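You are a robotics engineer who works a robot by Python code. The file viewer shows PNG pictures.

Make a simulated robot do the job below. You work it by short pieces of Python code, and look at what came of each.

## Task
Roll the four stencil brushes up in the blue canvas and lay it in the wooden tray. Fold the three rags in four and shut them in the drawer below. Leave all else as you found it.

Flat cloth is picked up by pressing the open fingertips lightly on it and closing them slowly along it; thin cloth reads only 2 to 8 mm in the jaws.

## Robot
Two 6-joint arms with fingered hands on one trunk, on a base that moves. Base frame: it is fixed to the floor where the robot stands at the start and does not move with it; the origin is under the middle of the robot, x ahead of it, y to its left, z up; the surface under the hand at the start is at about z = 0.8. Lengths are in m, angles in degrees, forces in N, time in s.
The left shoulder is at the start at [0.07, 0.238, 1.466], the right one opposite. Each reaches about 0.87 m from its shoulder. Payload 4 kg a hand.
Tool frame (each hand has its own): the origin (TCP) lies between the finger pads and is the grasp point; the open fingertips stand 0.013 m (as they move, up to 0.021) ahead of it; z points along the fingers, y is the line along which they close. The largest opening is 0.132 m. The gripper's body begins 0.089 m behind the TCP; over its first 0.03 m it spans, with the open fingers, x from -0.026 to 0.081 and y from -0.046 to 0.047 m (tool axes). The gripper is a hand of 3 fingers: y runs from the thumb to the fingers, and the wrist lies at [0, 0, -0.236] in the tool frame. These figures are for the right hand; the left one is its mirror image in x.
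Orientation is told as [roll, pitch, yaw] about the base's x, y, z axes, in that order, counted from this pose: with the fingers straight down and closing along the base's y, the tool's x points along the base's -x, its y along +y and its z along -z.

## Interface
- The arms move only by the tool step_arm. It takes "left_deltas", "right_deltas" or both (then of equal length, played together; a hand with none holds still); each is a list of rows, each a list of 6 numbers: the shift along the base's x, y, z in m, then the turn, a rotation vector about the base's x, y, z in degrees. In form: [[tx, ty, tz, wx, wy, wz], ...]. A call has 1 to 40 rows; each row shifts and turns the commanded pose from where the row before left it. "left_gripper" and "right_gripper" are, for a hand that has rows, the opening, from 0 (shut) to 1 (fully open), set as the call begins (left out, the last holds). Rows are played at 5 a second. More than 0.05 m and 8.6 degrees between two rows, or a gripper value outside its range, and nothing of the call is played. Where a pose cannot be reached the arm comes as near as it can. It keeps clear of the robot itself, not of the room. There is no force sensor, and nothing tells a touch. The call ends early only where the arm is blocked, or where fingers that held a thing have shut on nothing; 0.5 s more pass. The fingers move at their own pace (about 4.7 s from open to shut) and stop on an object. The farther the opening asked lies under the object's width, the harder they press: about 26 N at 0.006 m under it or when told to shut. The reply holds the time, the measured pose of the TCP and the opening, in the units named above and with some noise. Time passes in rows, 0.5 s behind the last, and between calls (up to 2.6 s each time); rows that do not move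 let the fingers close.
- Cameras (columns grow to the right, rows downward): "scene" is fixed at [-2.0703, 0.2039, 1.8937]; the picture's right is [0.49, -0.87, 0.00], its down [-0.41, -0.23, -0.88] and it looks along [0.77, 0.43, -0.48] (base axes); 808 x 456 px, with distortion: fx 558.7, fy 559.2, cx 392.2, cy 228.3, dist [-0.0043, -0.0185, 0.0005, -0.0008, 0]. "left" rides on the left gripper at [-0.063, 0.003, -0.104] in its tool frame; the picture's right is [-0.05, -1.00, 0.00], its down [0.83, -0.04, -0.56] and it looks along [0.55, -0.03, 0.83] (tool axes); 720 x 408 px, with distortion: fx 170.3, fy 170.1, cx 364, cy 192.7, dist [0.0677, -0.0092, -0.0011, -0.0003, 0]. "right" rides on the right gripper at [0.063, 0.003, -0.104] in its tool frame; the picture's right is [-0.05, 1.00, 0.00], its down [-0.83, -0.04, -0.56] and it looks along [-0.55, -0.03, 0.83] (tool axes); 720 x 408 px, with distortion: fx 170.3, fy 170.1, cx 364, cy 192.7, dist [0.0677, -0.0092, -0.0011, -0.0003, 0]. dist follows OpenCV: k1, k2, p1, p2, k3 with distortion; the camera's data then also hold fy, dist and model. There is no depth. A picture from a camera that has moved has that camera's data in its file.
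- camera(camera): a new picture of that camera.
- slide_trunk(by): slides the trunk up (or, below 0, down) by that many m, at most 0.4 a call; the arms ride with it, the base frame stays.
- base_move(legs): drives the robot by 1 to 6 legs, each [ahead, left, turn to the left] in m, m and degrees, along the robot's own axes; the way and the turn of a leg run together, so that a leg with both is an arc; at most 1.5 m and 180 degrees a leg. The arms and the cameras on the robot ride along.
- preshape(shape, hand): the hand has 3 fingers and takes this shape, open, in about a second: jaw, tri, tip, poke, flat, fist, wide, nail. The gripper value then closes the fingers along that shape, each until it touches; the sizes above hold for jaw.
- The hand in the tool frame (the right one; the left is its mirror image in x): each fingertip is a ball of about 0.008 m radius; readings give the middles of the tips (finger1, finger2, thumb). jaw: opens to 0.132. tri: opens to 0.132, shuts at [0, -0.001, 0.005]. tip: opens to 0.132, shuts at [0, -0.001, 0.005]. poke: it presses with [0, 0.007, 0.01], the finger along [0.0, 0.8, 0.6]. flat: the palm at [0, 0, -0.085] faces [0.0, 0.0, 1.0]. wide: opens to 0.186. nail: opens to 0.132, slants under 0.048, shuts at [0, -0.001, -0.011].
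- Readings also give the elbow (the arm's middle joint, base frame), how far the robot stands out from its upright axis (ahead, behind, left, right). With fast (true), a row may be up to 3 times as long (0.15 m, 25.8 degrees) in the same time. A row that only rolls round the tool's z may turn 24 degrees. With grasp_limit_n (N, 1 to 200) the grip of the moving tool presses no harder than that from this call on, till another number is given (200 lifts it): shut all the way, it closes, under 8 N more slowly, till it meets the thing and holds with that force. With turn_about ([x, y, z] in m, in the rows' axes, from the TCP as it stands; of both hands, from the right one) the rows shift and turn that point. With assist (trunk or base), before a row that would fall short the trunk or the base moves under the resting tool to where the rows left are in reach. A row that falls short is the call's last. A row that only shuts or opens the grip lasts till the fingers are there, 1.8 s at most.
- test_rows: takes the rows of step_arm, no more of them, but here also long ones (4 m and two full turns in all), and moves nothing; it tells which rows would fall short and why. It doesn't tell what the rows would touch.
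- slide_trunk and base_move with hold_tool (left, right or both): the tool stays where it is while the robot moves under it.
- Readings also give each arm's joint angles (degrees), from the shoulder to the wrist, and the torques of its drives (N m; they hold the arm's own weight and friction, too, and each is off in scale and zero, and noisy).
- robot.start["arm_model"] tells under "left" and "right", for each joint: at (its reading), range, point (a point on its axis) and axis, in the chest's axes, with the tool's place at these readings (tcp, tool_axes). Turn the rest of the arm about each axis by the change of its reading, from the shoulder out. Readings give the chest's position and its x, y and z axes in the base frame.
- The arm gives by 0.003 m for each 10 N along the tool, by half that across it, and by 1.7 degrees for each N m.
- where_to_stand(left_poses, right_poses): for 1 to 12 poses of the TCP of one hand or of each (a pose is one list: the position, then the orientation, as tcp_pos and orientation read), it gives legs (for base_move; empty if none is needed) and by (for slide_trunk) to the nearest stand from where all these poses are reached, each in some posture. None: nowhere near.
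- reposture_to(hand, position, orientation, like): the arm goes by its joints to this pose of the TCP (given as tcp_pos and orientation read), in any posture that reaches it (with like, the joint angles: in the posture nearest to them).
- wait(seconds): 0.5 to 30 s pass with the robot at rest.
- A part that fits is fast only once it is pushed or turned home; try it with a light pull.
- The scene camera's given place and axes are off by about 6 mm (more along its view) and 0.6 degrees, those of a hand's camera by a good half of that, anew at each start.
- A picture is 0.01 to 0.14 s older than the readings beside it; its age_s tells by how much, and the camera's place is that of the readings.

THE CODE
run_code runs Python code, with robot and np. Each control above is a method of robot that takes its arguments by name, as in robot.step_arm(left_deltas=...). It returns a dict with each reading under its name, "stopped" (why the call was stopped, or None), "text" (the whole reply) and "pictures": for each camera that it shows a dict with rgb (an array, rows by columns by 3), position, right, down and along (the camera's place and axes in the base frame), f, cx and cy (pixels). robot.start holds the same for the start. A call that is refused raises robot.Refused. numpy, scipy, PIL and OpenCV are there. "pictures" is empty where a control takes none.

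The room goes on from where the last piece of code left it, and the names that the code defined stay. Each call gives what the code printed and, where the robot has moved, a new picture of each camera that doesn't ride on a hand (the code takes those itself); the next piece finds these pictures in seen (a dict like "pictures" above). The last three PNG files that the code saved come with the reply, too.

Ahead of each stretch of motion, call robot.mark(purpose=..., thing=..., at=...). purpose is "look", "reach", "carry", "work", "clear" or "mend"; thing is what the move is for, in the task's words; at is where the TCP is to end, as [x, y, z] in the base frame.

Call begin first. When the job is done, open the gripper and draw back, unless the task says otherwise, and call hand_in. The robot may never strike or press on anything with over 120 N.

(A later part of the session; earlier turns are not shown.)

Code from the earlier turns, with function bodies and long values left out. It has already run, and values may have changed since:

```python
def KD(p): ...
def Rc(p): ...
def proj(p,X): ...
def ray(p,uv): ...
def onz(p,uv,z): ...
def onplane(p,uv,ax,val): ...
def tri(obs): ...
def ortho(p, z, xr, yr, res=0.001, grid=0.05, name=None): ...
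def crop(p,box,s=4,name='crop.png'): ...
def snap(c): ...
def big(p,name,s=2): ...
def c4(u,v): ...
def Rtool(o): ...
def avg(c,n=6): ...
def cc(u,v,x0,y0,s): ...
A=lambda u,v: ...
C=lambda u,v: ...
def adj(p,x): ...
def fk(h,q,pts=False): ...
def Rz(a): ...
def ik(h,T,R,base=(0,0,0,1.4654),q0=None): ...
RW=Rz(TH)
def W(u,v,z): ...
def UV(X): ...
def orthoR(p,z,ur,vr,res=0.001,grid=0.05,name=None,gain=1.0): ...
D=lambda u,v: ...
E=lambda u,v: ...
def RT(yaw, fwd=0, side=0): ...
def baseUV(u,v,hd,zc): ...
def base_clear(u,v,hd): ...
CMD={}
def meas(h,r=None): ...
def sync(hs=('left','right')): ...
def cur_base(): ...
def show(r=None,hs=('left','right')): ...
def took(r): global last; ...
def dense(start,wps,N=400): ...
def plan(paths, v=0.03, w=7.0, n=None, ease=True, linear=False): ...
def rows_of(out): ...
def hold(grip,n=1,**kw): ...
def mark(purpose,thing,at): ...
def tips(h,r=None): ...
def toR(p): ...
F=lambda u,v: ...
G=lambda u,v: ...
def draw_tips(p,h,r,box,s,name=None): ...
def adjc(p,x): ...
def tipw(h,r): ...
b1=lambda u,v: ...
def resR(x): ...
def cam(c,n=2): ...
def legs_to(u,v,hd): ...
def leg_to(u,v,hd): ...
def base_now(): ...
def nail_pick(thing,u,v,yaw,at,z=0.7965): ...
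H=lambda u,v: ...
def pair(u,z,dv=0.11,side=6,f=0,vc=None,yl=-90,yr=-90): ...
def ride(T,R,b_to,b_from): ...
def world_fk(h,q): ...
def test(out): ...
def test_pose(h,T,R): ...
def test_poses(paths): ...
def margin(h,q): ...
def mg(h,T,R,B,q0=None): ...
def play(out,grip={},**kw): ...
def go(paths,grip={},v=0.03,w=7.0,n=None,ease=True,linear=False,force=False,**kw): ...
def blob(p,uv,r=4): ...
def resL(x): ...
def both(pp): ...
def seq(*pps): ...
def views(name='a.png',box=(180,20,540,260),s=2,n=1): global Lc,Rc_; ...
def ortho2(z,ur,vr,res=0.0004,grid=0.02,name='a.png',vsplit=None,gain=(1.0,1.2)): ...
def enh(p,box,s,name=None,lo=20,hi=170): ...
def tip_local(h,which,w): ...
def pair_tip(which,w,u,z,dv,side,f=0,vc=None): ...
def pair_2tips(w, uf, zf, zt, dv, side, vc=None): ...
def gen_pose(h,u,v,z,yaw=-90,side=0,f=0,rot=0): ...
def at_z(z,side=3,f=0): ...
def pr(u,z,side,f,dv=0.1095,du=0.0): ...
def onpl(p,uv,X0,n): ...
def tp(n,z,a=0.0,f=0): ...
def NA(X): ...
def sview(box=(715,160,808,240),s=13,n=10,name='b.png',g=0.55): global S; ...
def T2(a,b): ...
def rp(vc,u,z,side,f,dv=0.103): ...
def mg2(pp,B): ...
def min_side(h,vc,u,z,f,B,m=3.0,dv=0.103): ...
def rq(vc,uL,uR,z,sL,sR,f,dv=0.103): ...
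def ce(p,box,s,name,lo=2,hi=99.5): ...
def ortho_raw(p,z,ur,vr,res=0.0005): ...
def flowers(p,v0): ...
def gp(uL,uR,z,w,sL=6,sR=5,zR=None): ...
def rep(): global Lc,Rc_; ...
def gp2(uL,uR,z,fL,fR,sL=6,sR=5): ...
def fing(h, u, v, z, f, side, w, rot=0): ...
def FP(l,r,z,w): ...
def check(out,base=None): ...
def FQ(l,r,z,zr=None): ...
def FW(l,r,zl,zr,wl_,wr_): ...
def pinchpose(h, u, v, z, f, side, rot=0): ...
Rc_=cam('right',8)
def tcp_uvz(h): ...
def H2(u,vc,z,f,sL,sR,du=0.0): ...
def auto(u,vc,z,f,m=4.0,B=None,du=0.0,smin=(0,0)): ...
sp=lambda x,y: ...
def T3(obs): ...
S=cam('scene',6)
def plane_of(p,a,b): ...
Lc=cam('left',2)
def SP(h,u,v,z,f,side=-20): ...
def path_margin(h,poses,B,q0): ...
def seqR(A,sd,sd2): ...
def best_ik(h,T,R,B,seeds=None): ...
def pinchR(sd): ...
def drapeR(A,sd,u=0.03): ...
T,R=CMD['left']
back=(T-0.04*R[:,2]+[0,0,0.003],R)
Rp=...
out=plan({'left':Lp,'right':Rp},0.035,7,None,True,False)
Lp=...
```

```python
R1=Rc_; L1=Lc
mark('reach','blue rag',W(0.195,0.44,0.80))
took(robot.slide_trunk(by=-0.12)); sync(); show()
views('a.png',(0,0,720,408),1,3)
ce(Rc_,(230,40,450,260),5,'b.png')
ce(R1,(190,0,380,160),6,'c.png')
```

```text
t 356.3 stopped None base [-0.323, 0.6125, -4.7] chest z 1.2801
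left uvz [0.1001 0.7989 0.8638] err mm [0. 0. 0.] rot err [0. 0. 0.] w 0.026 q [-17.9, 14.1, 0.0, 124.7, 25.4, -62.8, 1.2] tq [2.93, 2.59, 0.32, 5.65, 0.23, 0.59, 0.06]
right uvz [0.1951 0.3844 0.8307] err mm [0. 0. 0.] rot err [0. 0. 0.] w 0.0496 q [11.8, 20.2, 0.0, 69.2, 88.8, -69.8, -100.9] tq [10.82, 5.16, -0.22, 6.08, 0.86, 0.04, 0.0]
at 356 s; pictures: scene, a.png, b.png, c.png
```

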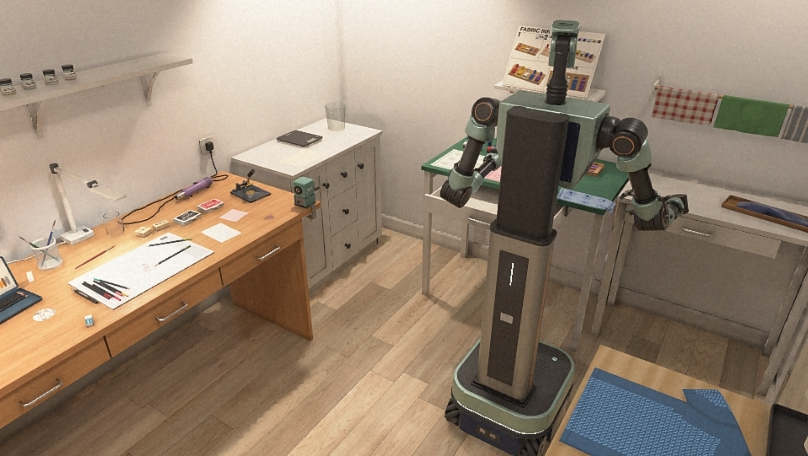

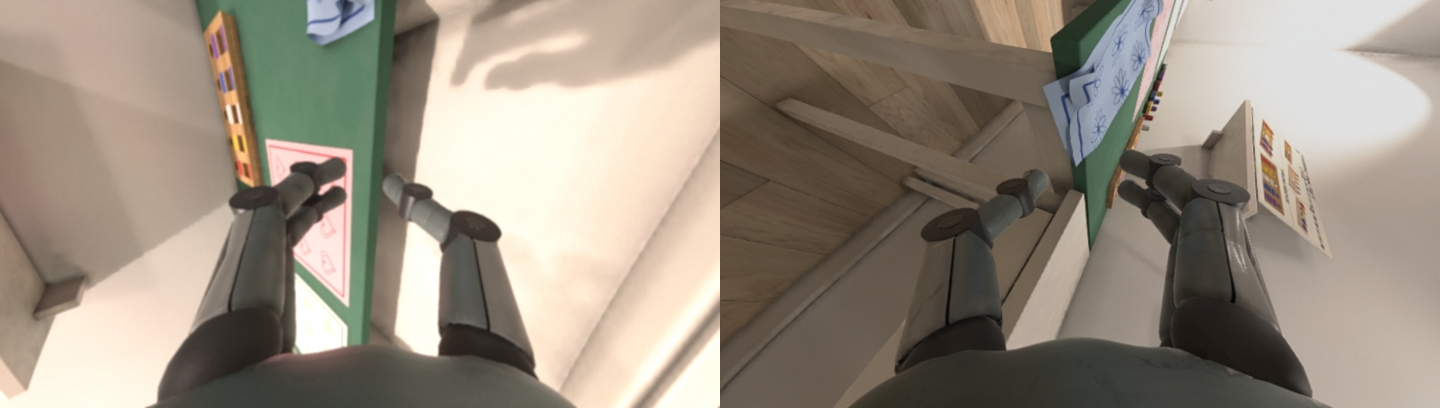

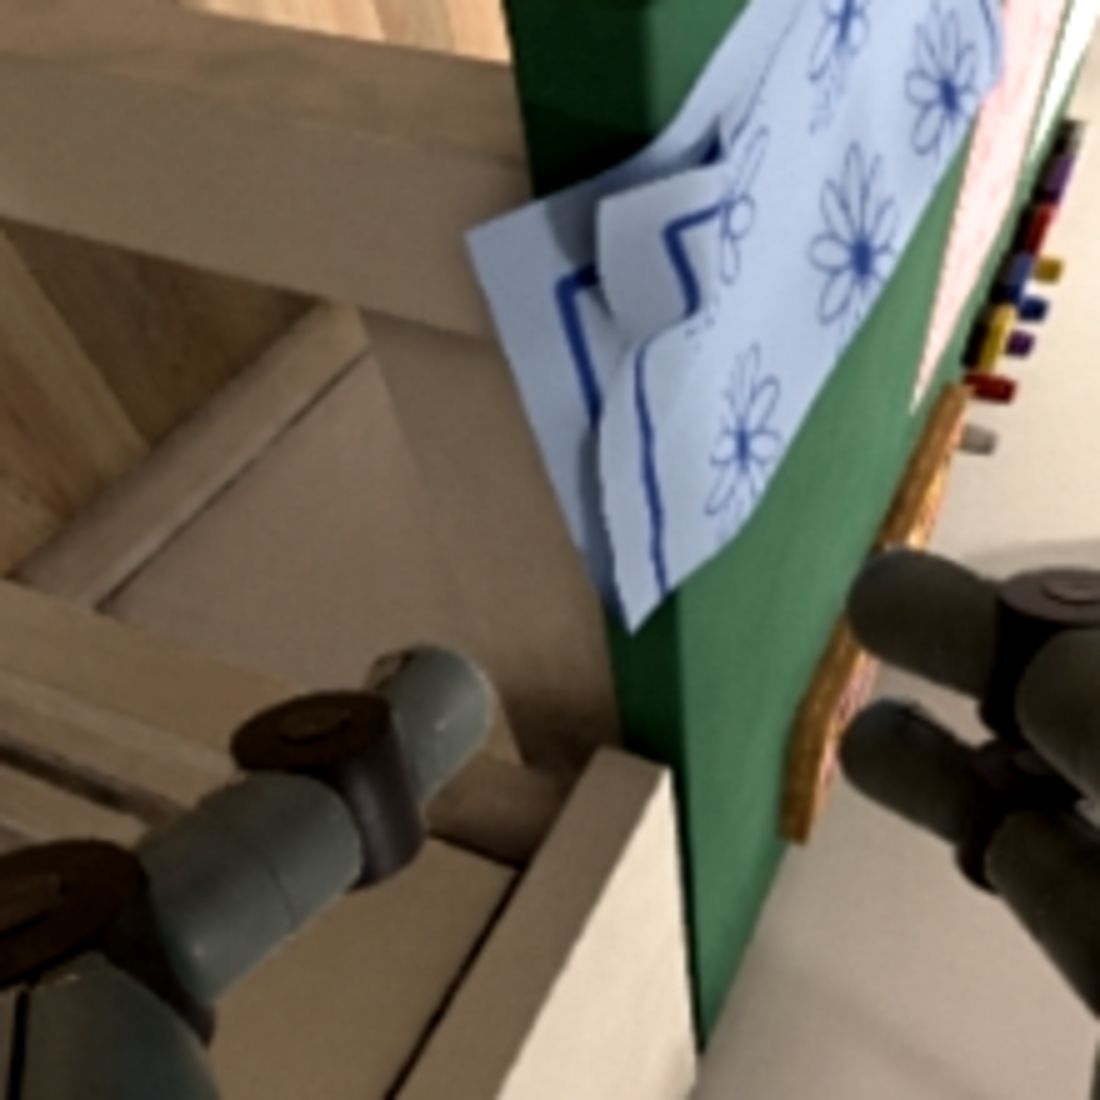

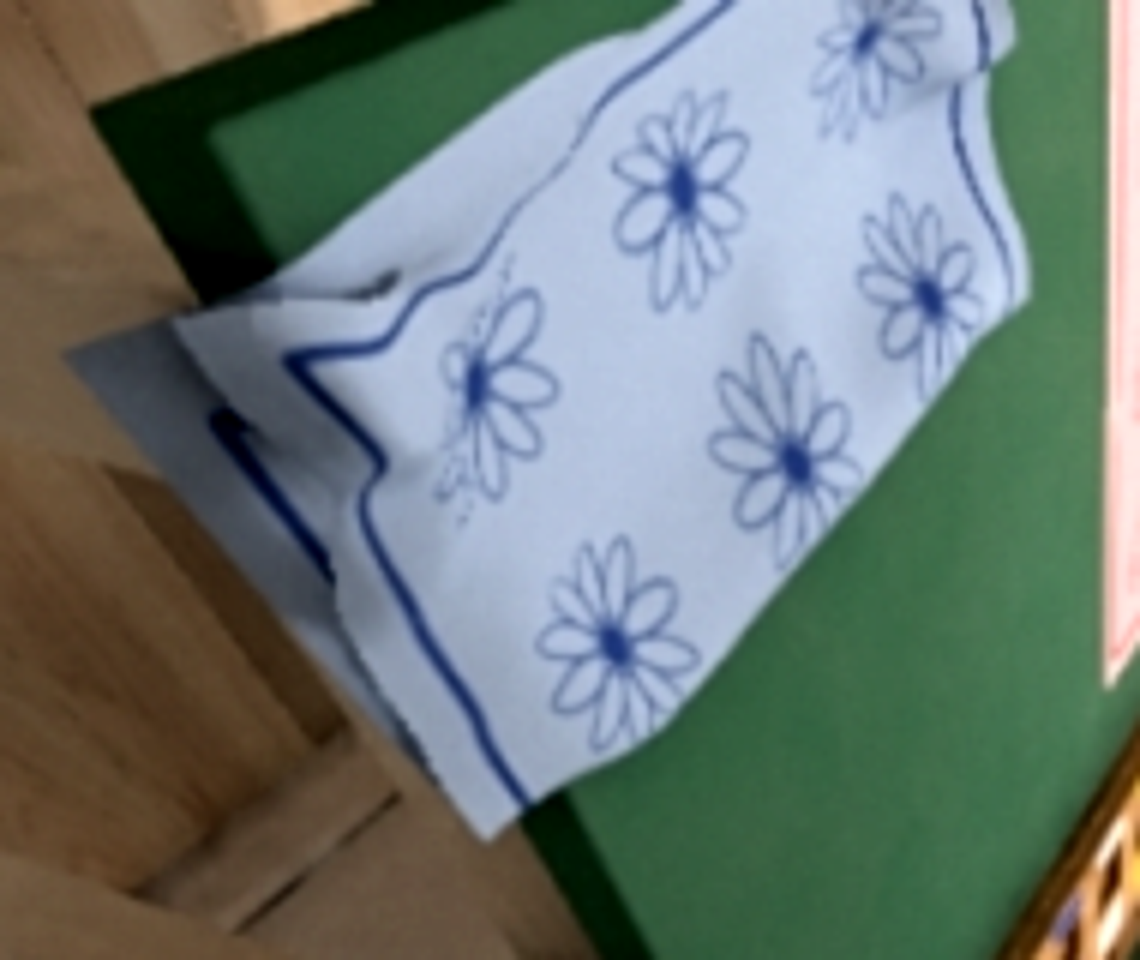

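```python
a=lambda x,y:(R1,(190+x/6-.5,y/6-.5)); b=lambda x,y:(Rc_,(230+x/5-.5,40+y/5-.5))
for n,p,q in [('bot corner',(65,355),(467,237)),('crease top',(490,840),(633,632)),('top corner',(172,320),(598,205)),('top line corner',(290,360),(670,232)),('bot line corner',(215,415),(563,288)),('flower',(612,648),(742,440)),('flower2',(795,462),(860,255)),('line kink',(368,497),(641,350)),('pink corner',(1108,688),(912,412)),('far crease',(1030,298),(995,75))]:
    print(n,T2(a(*p),b(*q)))
for p in [(210,130),(290,265),(575,800),(650,950)]: print(UV(onz(*a(*p),0.8)))
for p in [(648,20),(655,130),(678,610),(688,760)]: print(UV(onz(*b(*p),0.8)))
for p in [(467,237),(520,400),(580,560)]: print('bot edge',[np.round(UV(onz(*b(*p),z)),4) for z in (0.78,0.785,0.79)])
for p in [(65,355),(200,510),(330,660),(420,765)]: print('bot edge R1',[np.round(UV(onz(*a(*p),z)),4) for z in (0.78,0.785,0.79)])
```

```text
bot corner (array([0.1617, 0.4289, 0.7818]), [array([0., 0.]), array([ 0. , -0.1])])
crease top (array([0.2435, 0.433 , 0.7983]), [array([ 0., -0.]), array([-0.,  0.])])
top corner (array([0.1571, 0.4346, 0.8006]), [array([0. , 0.1]), array([ 0. , -0.2])])
top line corner (array([0.1634, 0.4431, 0.8073]), [array([0. , 0.1]), array([ 0. , -0.1])])
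bot line corner (array([0.1709, 0.4376, 0.7912]), [array([0.1, 0.6]), array([ 0.1, -0.7])])
flower (array([0.2247, 0.4786, 0.806 ]), [array([ 0. , -0.8]), array([-0.2,  0.8])])
flower2 (array([0.22  , 0.5511, 0.81  ]), [array([-0. , -0.3]), array([-0.1,  0.3])])
line kink (array([0.1858, 0.4488, 0.7981]), [array([0.1, 0.8]), array([ 0.1, -0.8])])
pink corner (array([0.4241, 0.7841, 0.7985]), [array([ 0. , -0.1]), array([-0. ,  0.2])])
far crease (array([0.2279, 0.6751, 0.8161]), [array([ 0. , -1.2]), array([-0.3,  1.3])])
[0.1438 0.4553 0.8   ]
[0.1576 0.4563 0.8   ]
[0.2493 0.4554 0.8   ]
[0.2956 0.4539 0.8   ]
[0.1444 0.4545 0.8   ]
[0.1566 0.4549 0.8   ]
[0.2559 0.4531 0.8   ]
[0.3261 0.4539 0.8   ]
bot edge [array([0.1631, 0.4312, 0.78  ]), array([0.1592, 0.4247, 0.785 ]), array([0.1553, 0.4182, 0.79  ])]
bot edge [array([0.1916, 0.435 , 0.78  ]), array([0.186 , 0.4284, 0.785 ]), array([0.1805, 0.4217, 0.79  ])]
bot edge [array([0.2381, 0.4442, 0.78  ]), array([0.2298, 0.4369, 0.785 ]), array([0.2215, 0.4297, 0.79  ])]
bot edge R1 [array([0.1622, 0.4299, 0.78  ]), array([0.1606, 0.4272, 0.785 ]), array([0.159 , 0.4246, 0.79  ])]
bot edge R1 [array([0.1834, 0.4328, 0.78  ]), array([0.1813, 0.4301, 0.785 ]), array([0.1792, 0.4274, 0.79  ])]
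bot edge R1 [array([0.2105, 0.4365, 0.78  ]), array([0.2077, 0.4337, 0.785 ]), array([0.2049, 0.4309, 0.79  ])]
bot edge R1 [array([0.2352, 0.4397, 0.78  ]), array([0.2318, 0.4369, 0.785 ]), array([0.2284, 0.434 , 0.79  ])]
at 356 s; pictures: none, as the robot has not moved
```

```python
def SF(h,u,vth,zf,f,side,w):
    _,R=SP(h,0,0,0,f,side); Rr=RW.T@R
    th=Rr@np.array([0,-(w/2+0.009),0.004]); fz=min((Rr@np.array([x,w/2+0.008,0.005]))[2] for x in (0.012,-0.012))
    mid=Rr@np.array([0,0,0.005])
    return (W(u-mid[0],vth-th[1],zf-fz),R)
sdB=-22; uB=0.202
P0=SF('right',uB,0.412,0.826,70,sdB,0.05); P1=SF('right',uB,0.441,0.815,72,sdB,0.05)
print(UV(P0[0]),UV(P1[0]))
go({'right':[P0,P1]},v=0.014)
print(tips('right'))
Rc_=cam('right',3); ce(Rc_,(230,40,450,260),5,'b.png')
```

```text
[0.2001 0.4201 0.7981] [0.2001 0.448  0.7864]
check right rows 8 min margin 22.9 at 7 worst err 0.0000 q end [  19.   11.    0.   50.   90.  -71. -113.]
t 358.4 stopped None base [-0.323, 0.6125, -4.7] chest z 1.2801
right uvz [0.1995 0.4485 0.7858] err mm [-0.6  0.5 -0.6] rot err [-0.5  0.1  0.1] w 0.0496 q [17.6, 11.5, 0.0, 52.1, 89.7, -70.3, -112.3] tq [11.72, 3.74, -0.18, 6.25, 0.79, -0.2, 0.08]
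[[0.1906 0.4679 0.8146]
 [0.2129 0.459  0.8176]
 [0.201  0.4409 0.7522]]
at 358 s; pictures: scene, b.png
```

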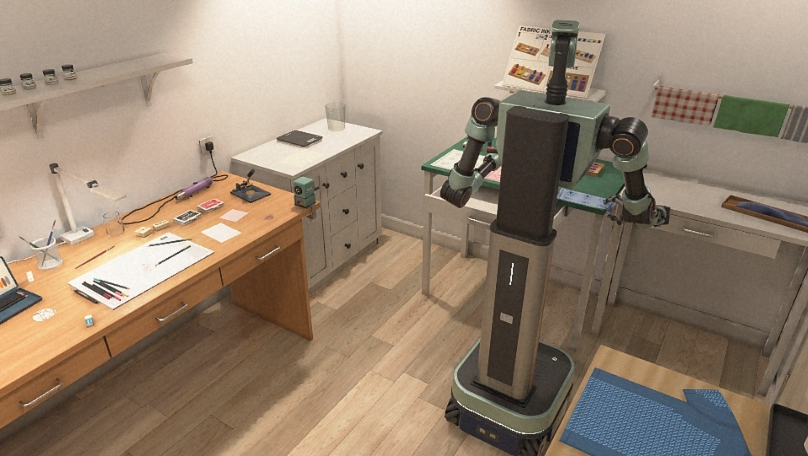

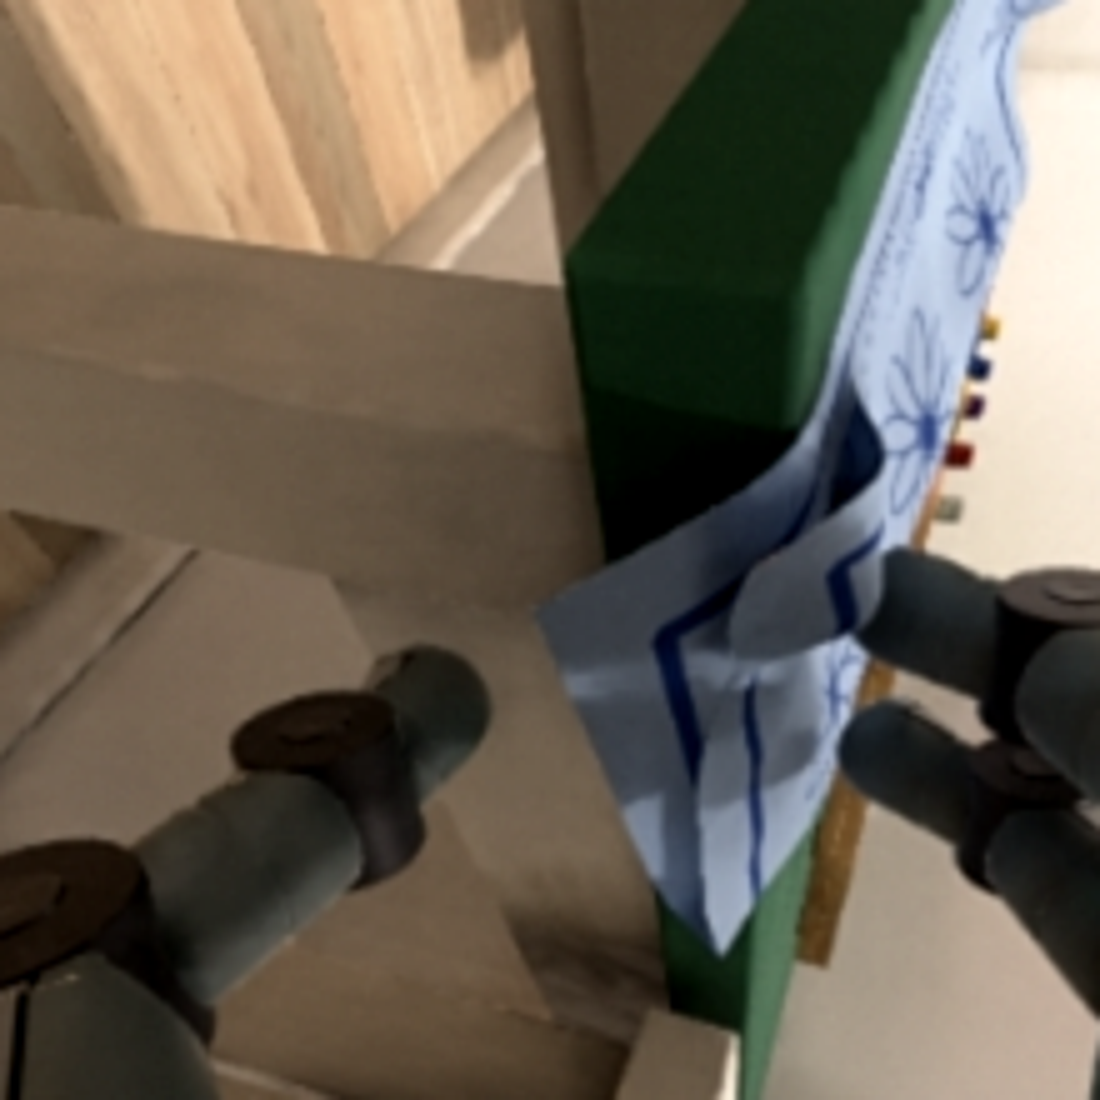

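```python
def side_close(h,u,vth0,vth,zf,f,side,w0):
    n=int(np.ceil((w0-0.008)/0.0056)); ps=[]
    for k in range(1,n+1):
        wk=max(0.008,w0-0.0056*k); ps.append(SF(h,u,vth0+(vth-vth0)*min(1,k/3),zf,f,side,wk))
    out={h:ps}; check(out); r=play(out,{h:0.008},grasp_limit_n=20); show(r,[h]); print(tips(h)); return r
side_close('right',uB,0.441,0.4445,0.8142,72,sdB,0.05)
Rc_=cam('right',3); ce(Rc_,(290,100,430,260),6,'a.png')
T,R=CMD['right']
out={'right':[(T+[0,0,0.002*k],R) for k in (1,2,3,4)]}
r=play(out,{'right':0.0}); show(r,['right']); print(tips('right'))
Rc_=cam('right',3); ce(Rc_,(290,100,430,260),6,'b.png')
```

```text
check right rows 8 min margin 22.9 at 0 worst err 0.0001 q end [  17.   12.    0.   56.   90.  -71. -109.]
t 360.4 stopped None base [-0.323, 0.6125, -4.7] chest z 1.2803
right uvz [0.2002 0.4446 0.8056] err mm [ 0.1 -0.4 -0. ] rot err [-0.5  0.  -0. ] w 0.0067 q [15.8, 12.5, 0.0, 58.1, 89.5, -70.6, -107.9] tq [10.55, 3.65, -0.17, 5.96, 0.79, -0.28, 0.07]
[[0.1903 0.4539 0.8125]
 [0.2122 0.4447 0.8122]
 [0.2016 0.4435 0.796 ]]
t 362.2 stopped None base [-0.323, 0.6125, -4.7] chest z 1.28
right uvz [0.1997 0.4435 0.8122] err mm [-0.4 -1.5 -1.4] rot err [-0.5  0.  -0. ] w 0.0 q [15.2, 12.8, 0.0, 60.3, 89.2, -70.6, -106.2] tq [12.19, 2.07, -0.17, 7.06, 1.35, -0.55, 0.03]
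[[0.1911 0.4532 0.812 ]
 [0.212  0.4456 0.8147]
 [0.2021 0.4463 0.8036]]
at 362 s; pictures: scene, a.png, b.png
```

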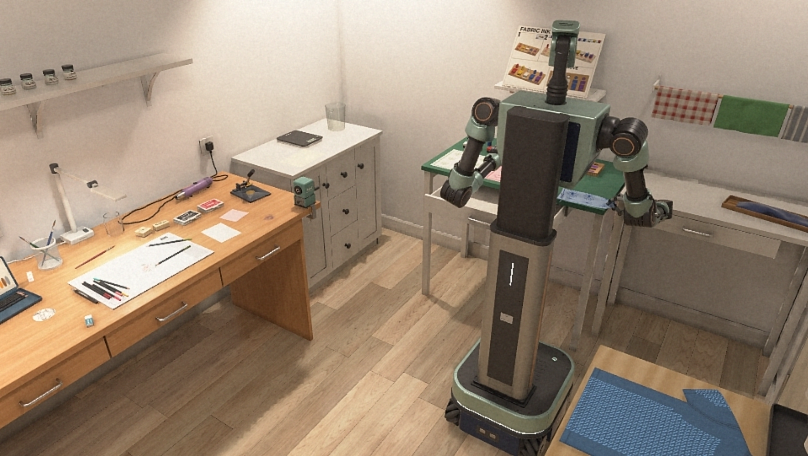

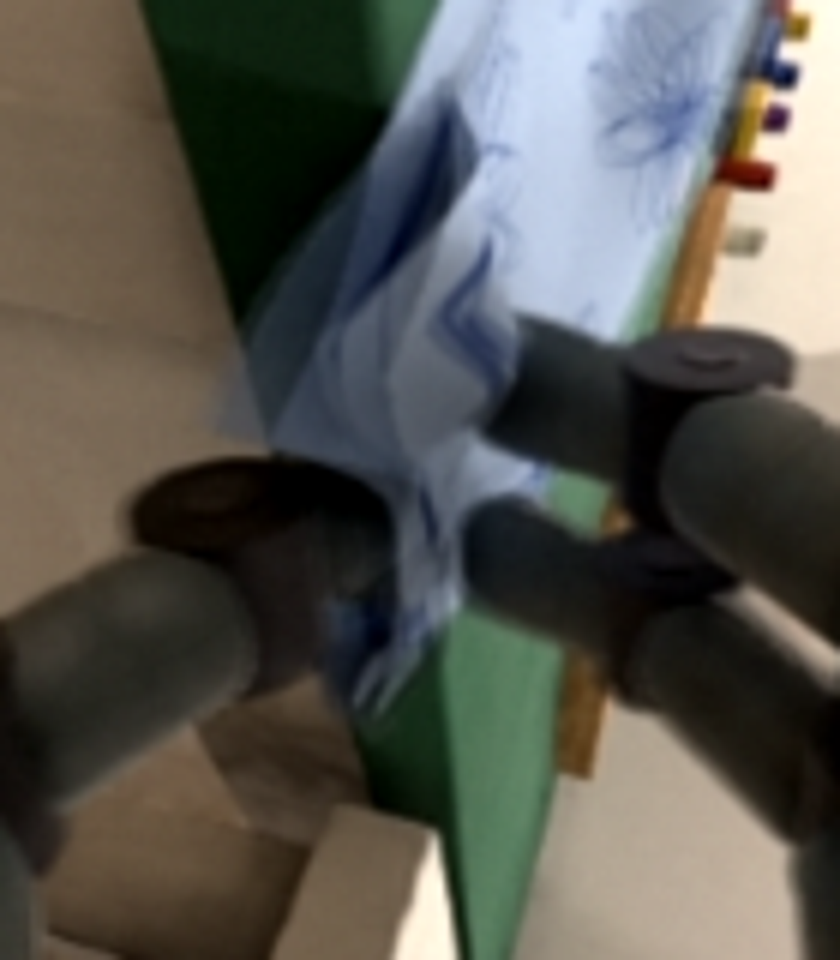

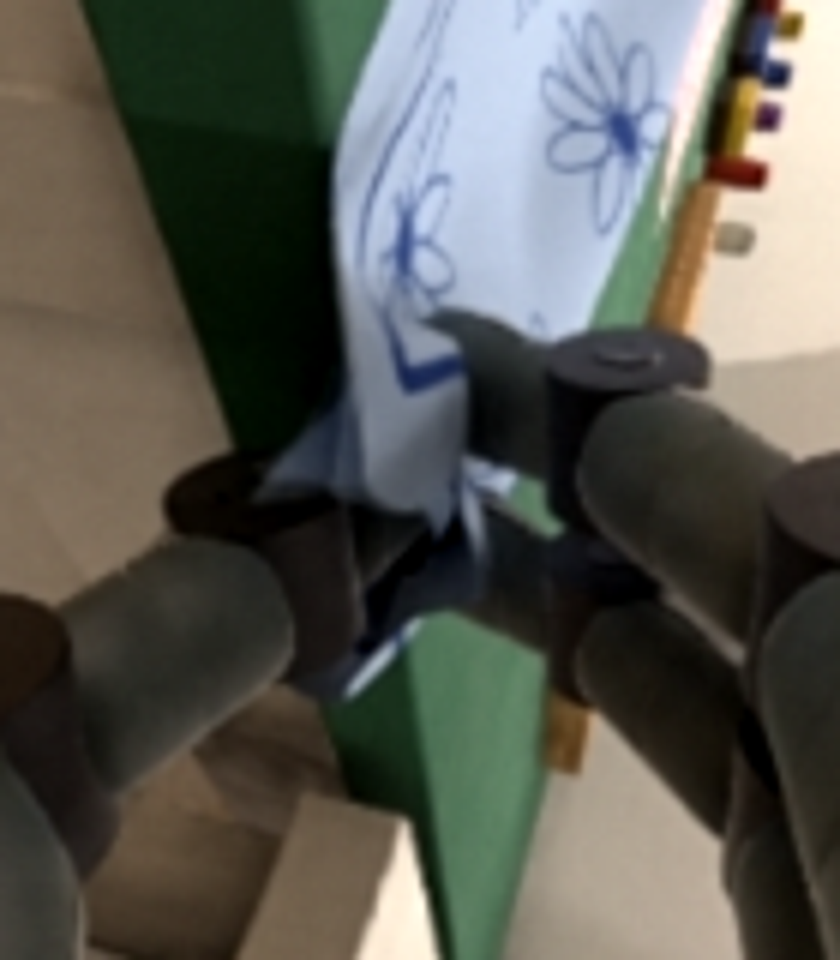

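```python
mark('work','blue rag',W(0.072,0.71,0.73))
go({'right':[SP('right',0.20,0.447,0.84,72,sdB),SP('right',0.20,0.485,0.92,68,sdB)]},v=0.02)
views('a.png',(130,0,560,300),2,2)
sview((540,160,700,250),8,4,'b.png',g=0.8)
```

```text
check right rows 8 min margin 21.8 at 7 worst err 0.0000 q end [ 12.  10.   0.  88.  75. -73. -81.]
t 364.5 stopped None base [-0.323, 0.6125, -4.7] chest z 1.2801
right uvz [0.2002 0.4855 0.9195] err mm [ 0.2  0.5 -0.5] rot err [-0.1  0.1 -0.2] w 0.0 q [11.4, 10.4, 0.0, 88.7, 75.0, -72.3, -80.3] tq [11.73, 2.14, -0.17, 6.54, 0.85, 0.2, 0.0]
at 366 s; pictures: scene, a.png, b.png
```

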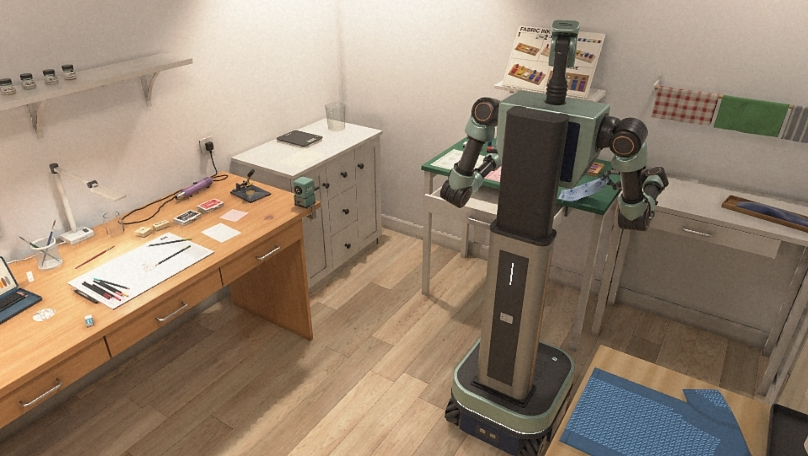

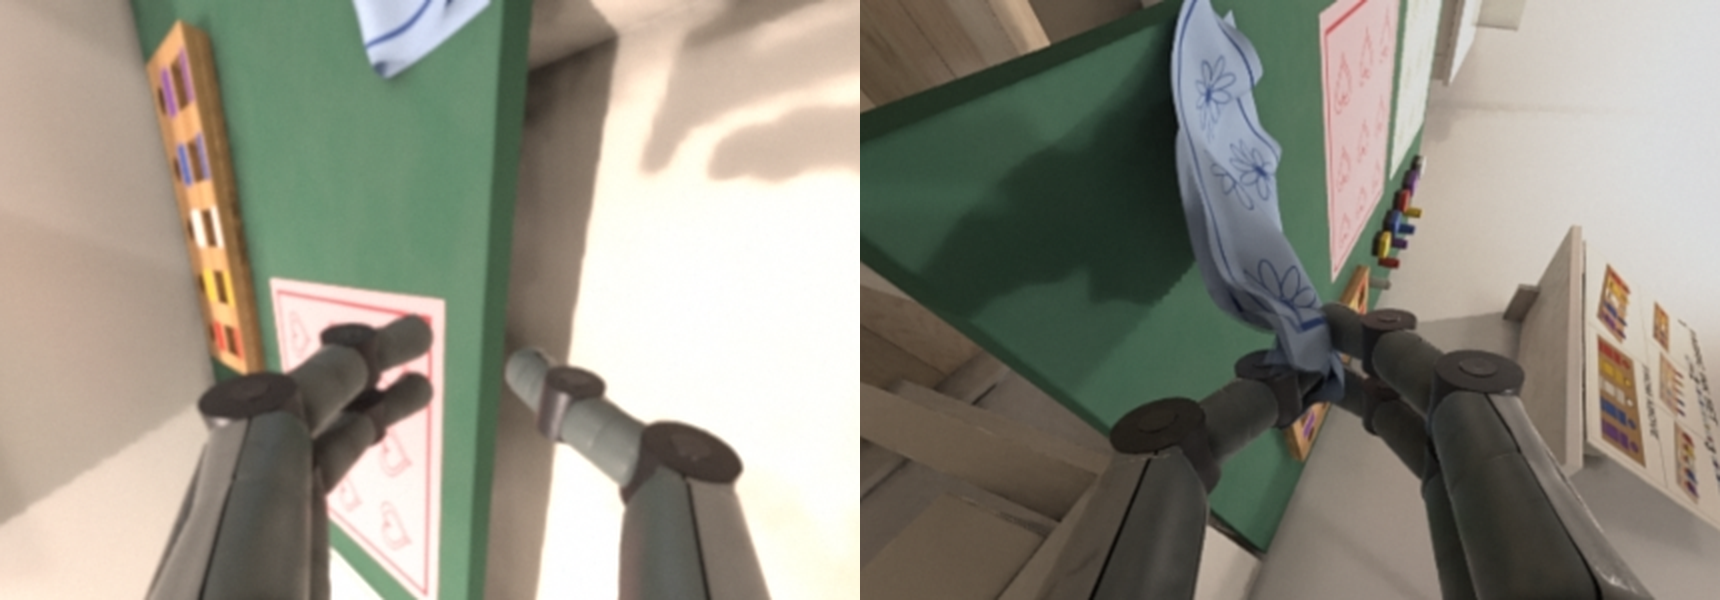

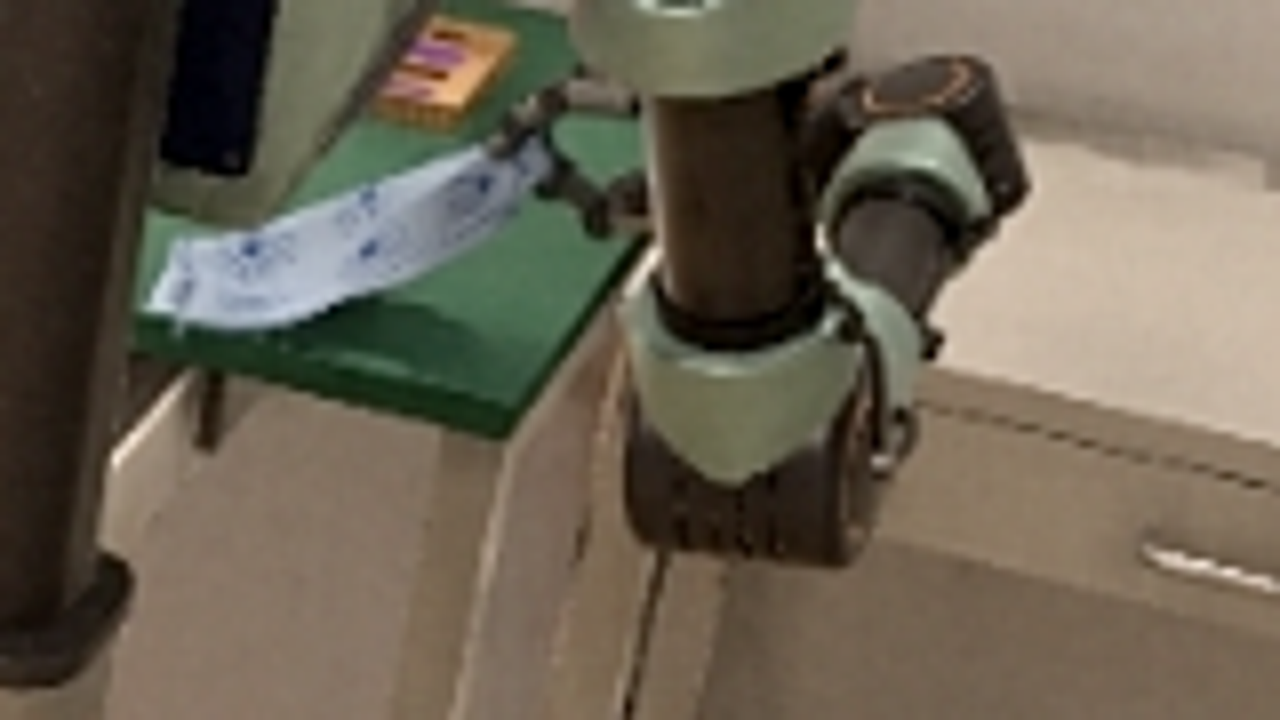

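```python
took(robot.slide_trunk(by=0.13)); sync(); show()
views('a.png',(130,0,560,300),2,2)
sview((540,130,700,230),8,4,'b.png',g=0.8)
```

```text
t 370.4 stopped None base [-0.323, 0.6125, -4.7] chest z 1.4101
left uvz [0.1003 0.7986 0.9926] err mm [0. 0. 0.] rot err [0. 0. 0.] w 0.026 q [-17.9, 14.0, 0.0, 124.6, 25.4, -62.8, 1.0] tq [3.85, 3.52, 0.31, 6.17, 0.23, 0.44, 0.15]
right uvz [0.1999 0.4854 1.0485] err mm [0. 0. 0.] rot err [0. 0. 0.] w 0.0 q [11.3, 10.4, 0.0, 88.5, 75.1, -72.3, -80.5] tq [11.57, 2.78, -0.15, 7.04, 0.72, 0.16, 0.08]
at 371 s; pictures: scene, a.png, b.png
```

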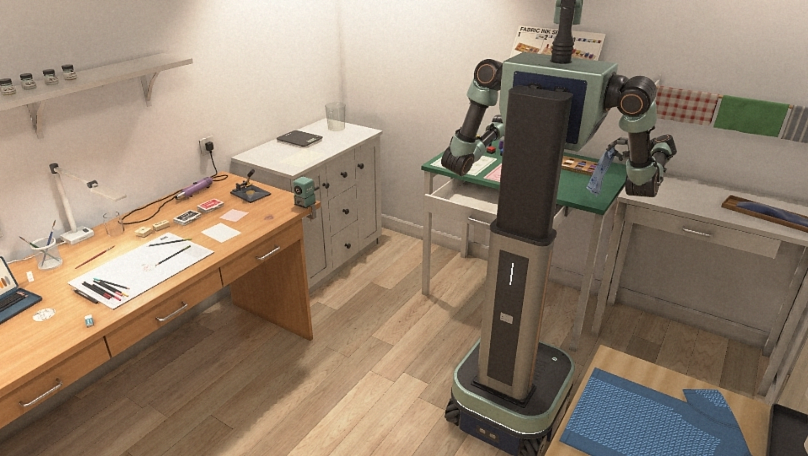

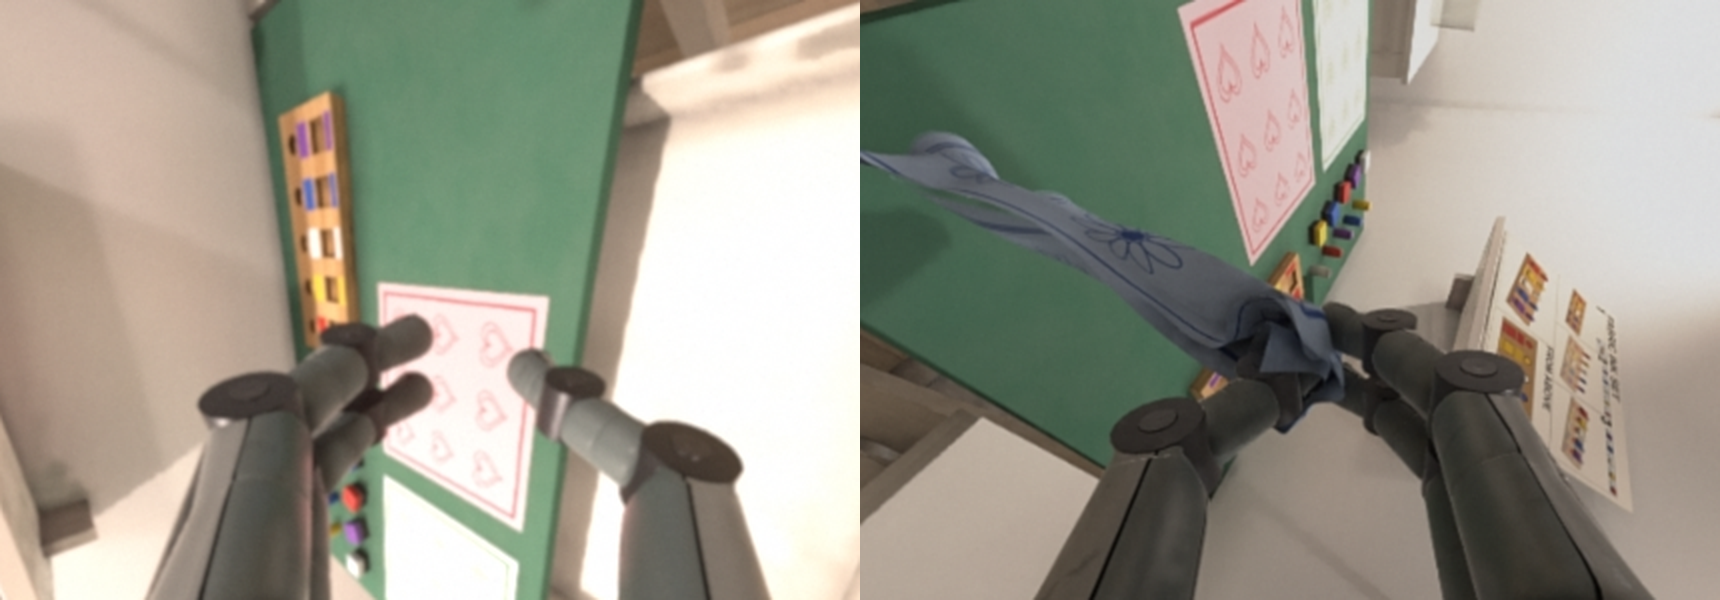

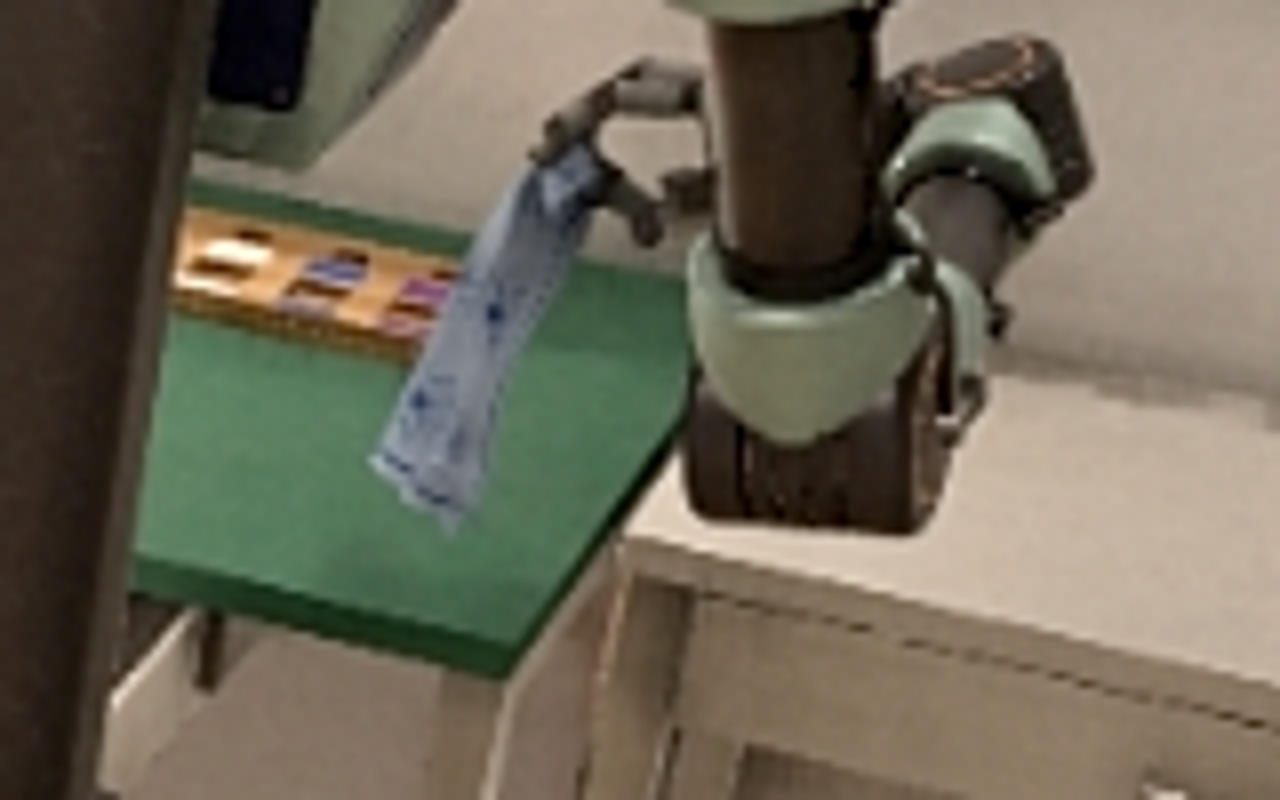

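```python
Rc_=cam('right',4); ce(Rc_,(90,20,400,240),5,'a.png'); sview((575,135,635,205),14,12,'b.png',g=0.8)
Lc=cam('left',2); crop(Lc,(0,0,720,408),2,'c.png')
```

```text
at 376 s; pictures: a.png, b.png, c.png
```

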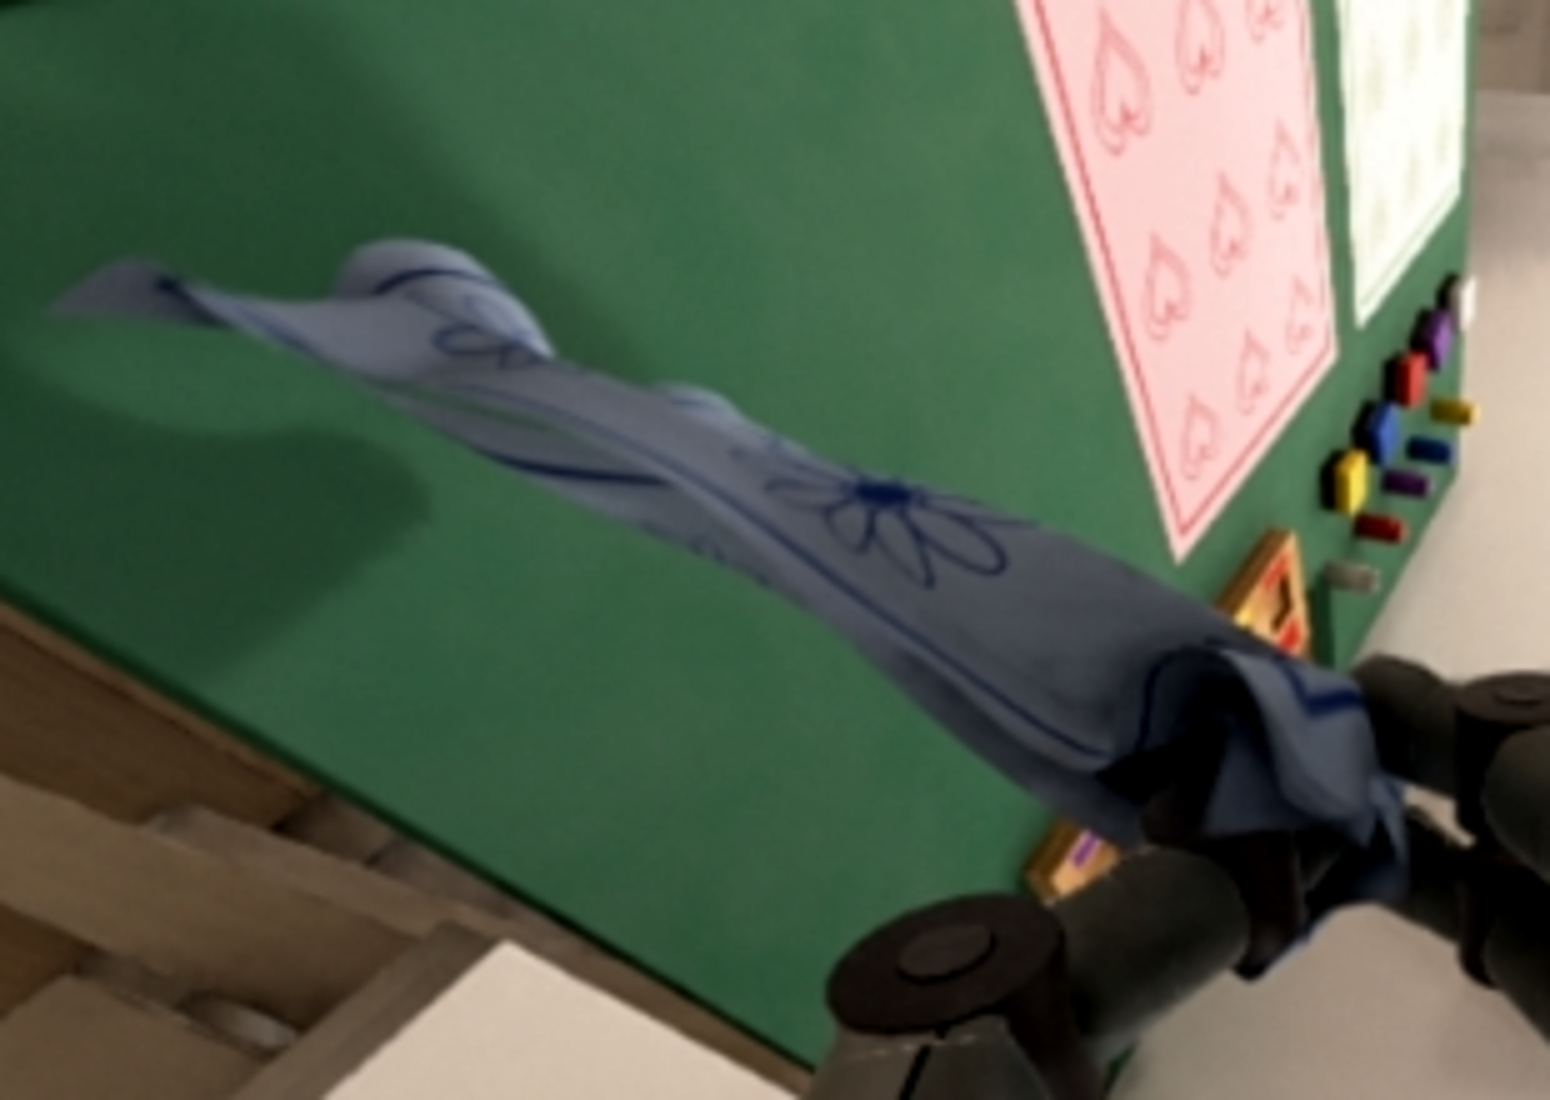

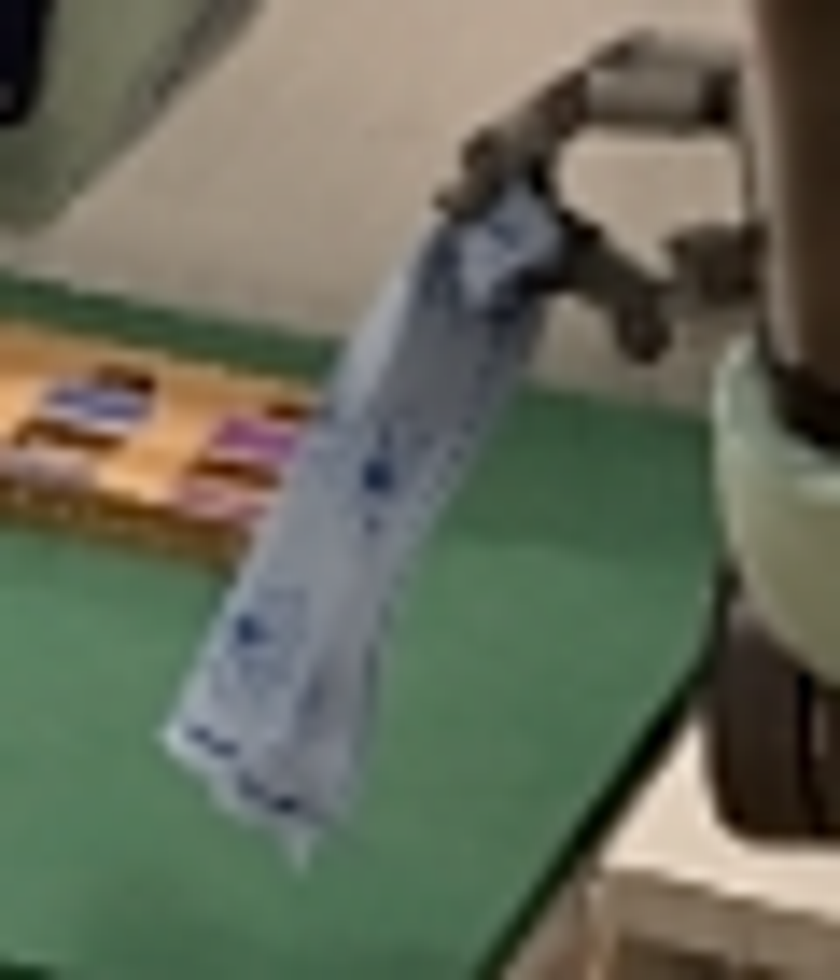

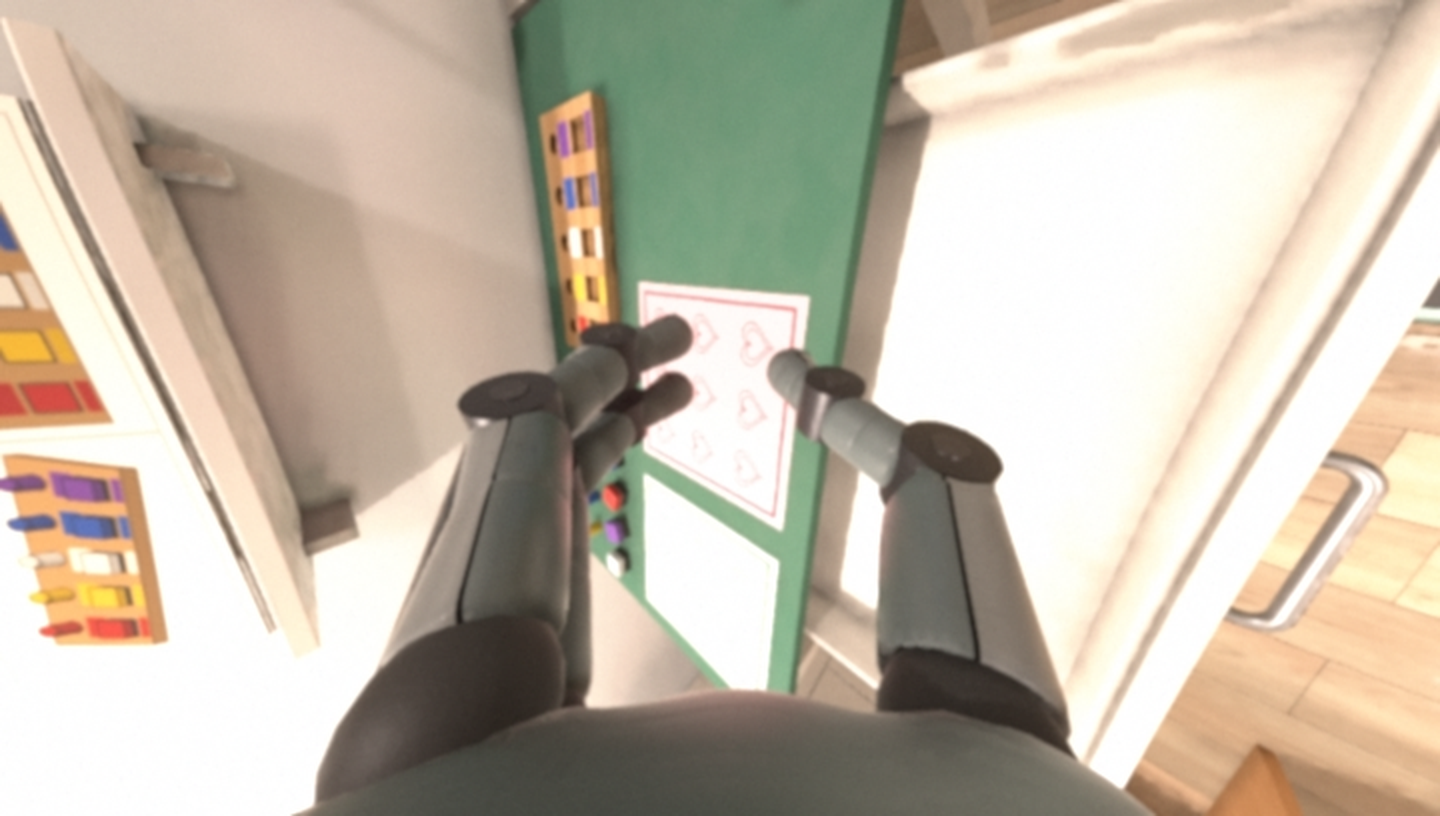

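```python
a=lambda x,y:(Rc_,(90+x/5-.5,20+y/5-.5)); b=lambda x,y:(S,(575+x/14-.5,135+y/14-.5))
for n,p,q in [('near corner',(50,312),(300,865)),('crease corner',(400,240),(170,735)),('flower',(880,492),(378,475)),('flower2',(520,352),(248,632)),('line corner',(165,283),(295,805)),('line mid',(420,272),(205,738))]:
    print(n,T2(a(*p),b(*q)))
# drawer inside from the two left views (L1: z 0.983 ; Lc: now)
c=lambda x,y:(Lc,(x/2-.5,y/2-.5))
for n,p,z in [('right wall top inner',(905,76),0.772),('right wall top inner',(1080,22),0.772),('right wall/floor',(930,115),0.70),('right wall/floor',(1300,60),0.70),('front/floor',(1365,70),0.70),('front/floor',(1075,655),0.70),('front top in',(1435,100),0.772),('front top in',(1090,760),0.772),('front top out',(1130,780),0.772),('front top out',(1435,280),0.772),('left wall/floor',(845,595),0.70),('left wall top',(805,630),0.772)]:
    print(n,[np.round(UV(onz(*c(*p),zz)),3) for zz in (z,z-0.01,z+0.01)])
```

```text
near corner (array([0.1649, 0.4927, 0.8427]), [array([14.6, -6.2]), array([2.2, 1. ])])
crease corner (array([0.1662, 0.5337, 0.8698]), [array([19.6, -5.5]), array([3. , 2.1])])
flower (array([0.1794, 0.5036, 0.9659]), [array([ 1.5, -0.3]), array([0.2, 0.2])])
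flower2 (array([0.1715, 0.5186, 0.906 ]), [array([19.1, -6.1]), array([2.8, 2. ])])
line corner (array([0.1616, 0.4986, 0.8628]), [array([12.5, -4.7]), array([1.8, 0.9])])
line mid (array([0.1694, 0.5276, 0.8716]), [array([14.5, -4.2]), array([2.2, 1.5])])
right wall top inner [array([0.141, 0.63 , 0.772]), array([0.144, 0.625, 0.762]), array([0.137, 0.634, 0.782])]
right wall top inner [array([0.054, 0.632, 0.772]), array([0.055, 0.627, 0.762]), array([0.053, 0.636, 0.782])]
right wall/floor [array([0.14 , 0.631, 0.7  ]), array([0.143, 0.627, 0.69 ]), array([0.137, 0.634, 0.71 ])]
right wall/floor [array([-0.036,  0.648,  0.7  ]), array([-0.038,  0.645,  0.69 ]), array([-0.035,  0.651,  0.71 ])]
front/floor [array([-0.058,  0.658,  0.7  ]), array([-0.061,  0.655,  0.69 ]), array([-0.056,  0.661,  0.71 ])]
front/floor [array([-0.059,  1.07 ,  0.7  ]), array([-0.062,  1.078,  0.69 ]), array([-0.057,  1.062,  0.71 ])]
front top in [array([-0.062,  0.693,  0.772]), array([-0.065,  0.69 ,  0.762]), array([-0.059,  0.695,  0.782])]
front top in [array([-0.067,  1.088,  0.772]), array([-0.07 ,  1.099,  0.762]), array([-0.064,  1.078,  0.782])]
front top out [array([-0.085,  1.083,  0.772]), array([-0.088,  1.094,  0.762]), array([-0.081,  1.073,  0.782])]
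front top out [array([-0.084,  0.759,  0.772]), array([-0.087,  0.758,  0.762]), array([-0.08 ,  0.759,  0.782])]
left wall/floor [array([0.13 , 1.161, 0.7  ]), array([0.132, 1.172, 0.69 ]), array([0.127, 1.151, 0.71 ])]
left wall top [array([0.148, 1.17 , 0.772]), array([0.152, 1.183, 0.762]), array([0.144, 1.157, 0.782])]
at 376 s; pictures: none, as the robot has not moved
```

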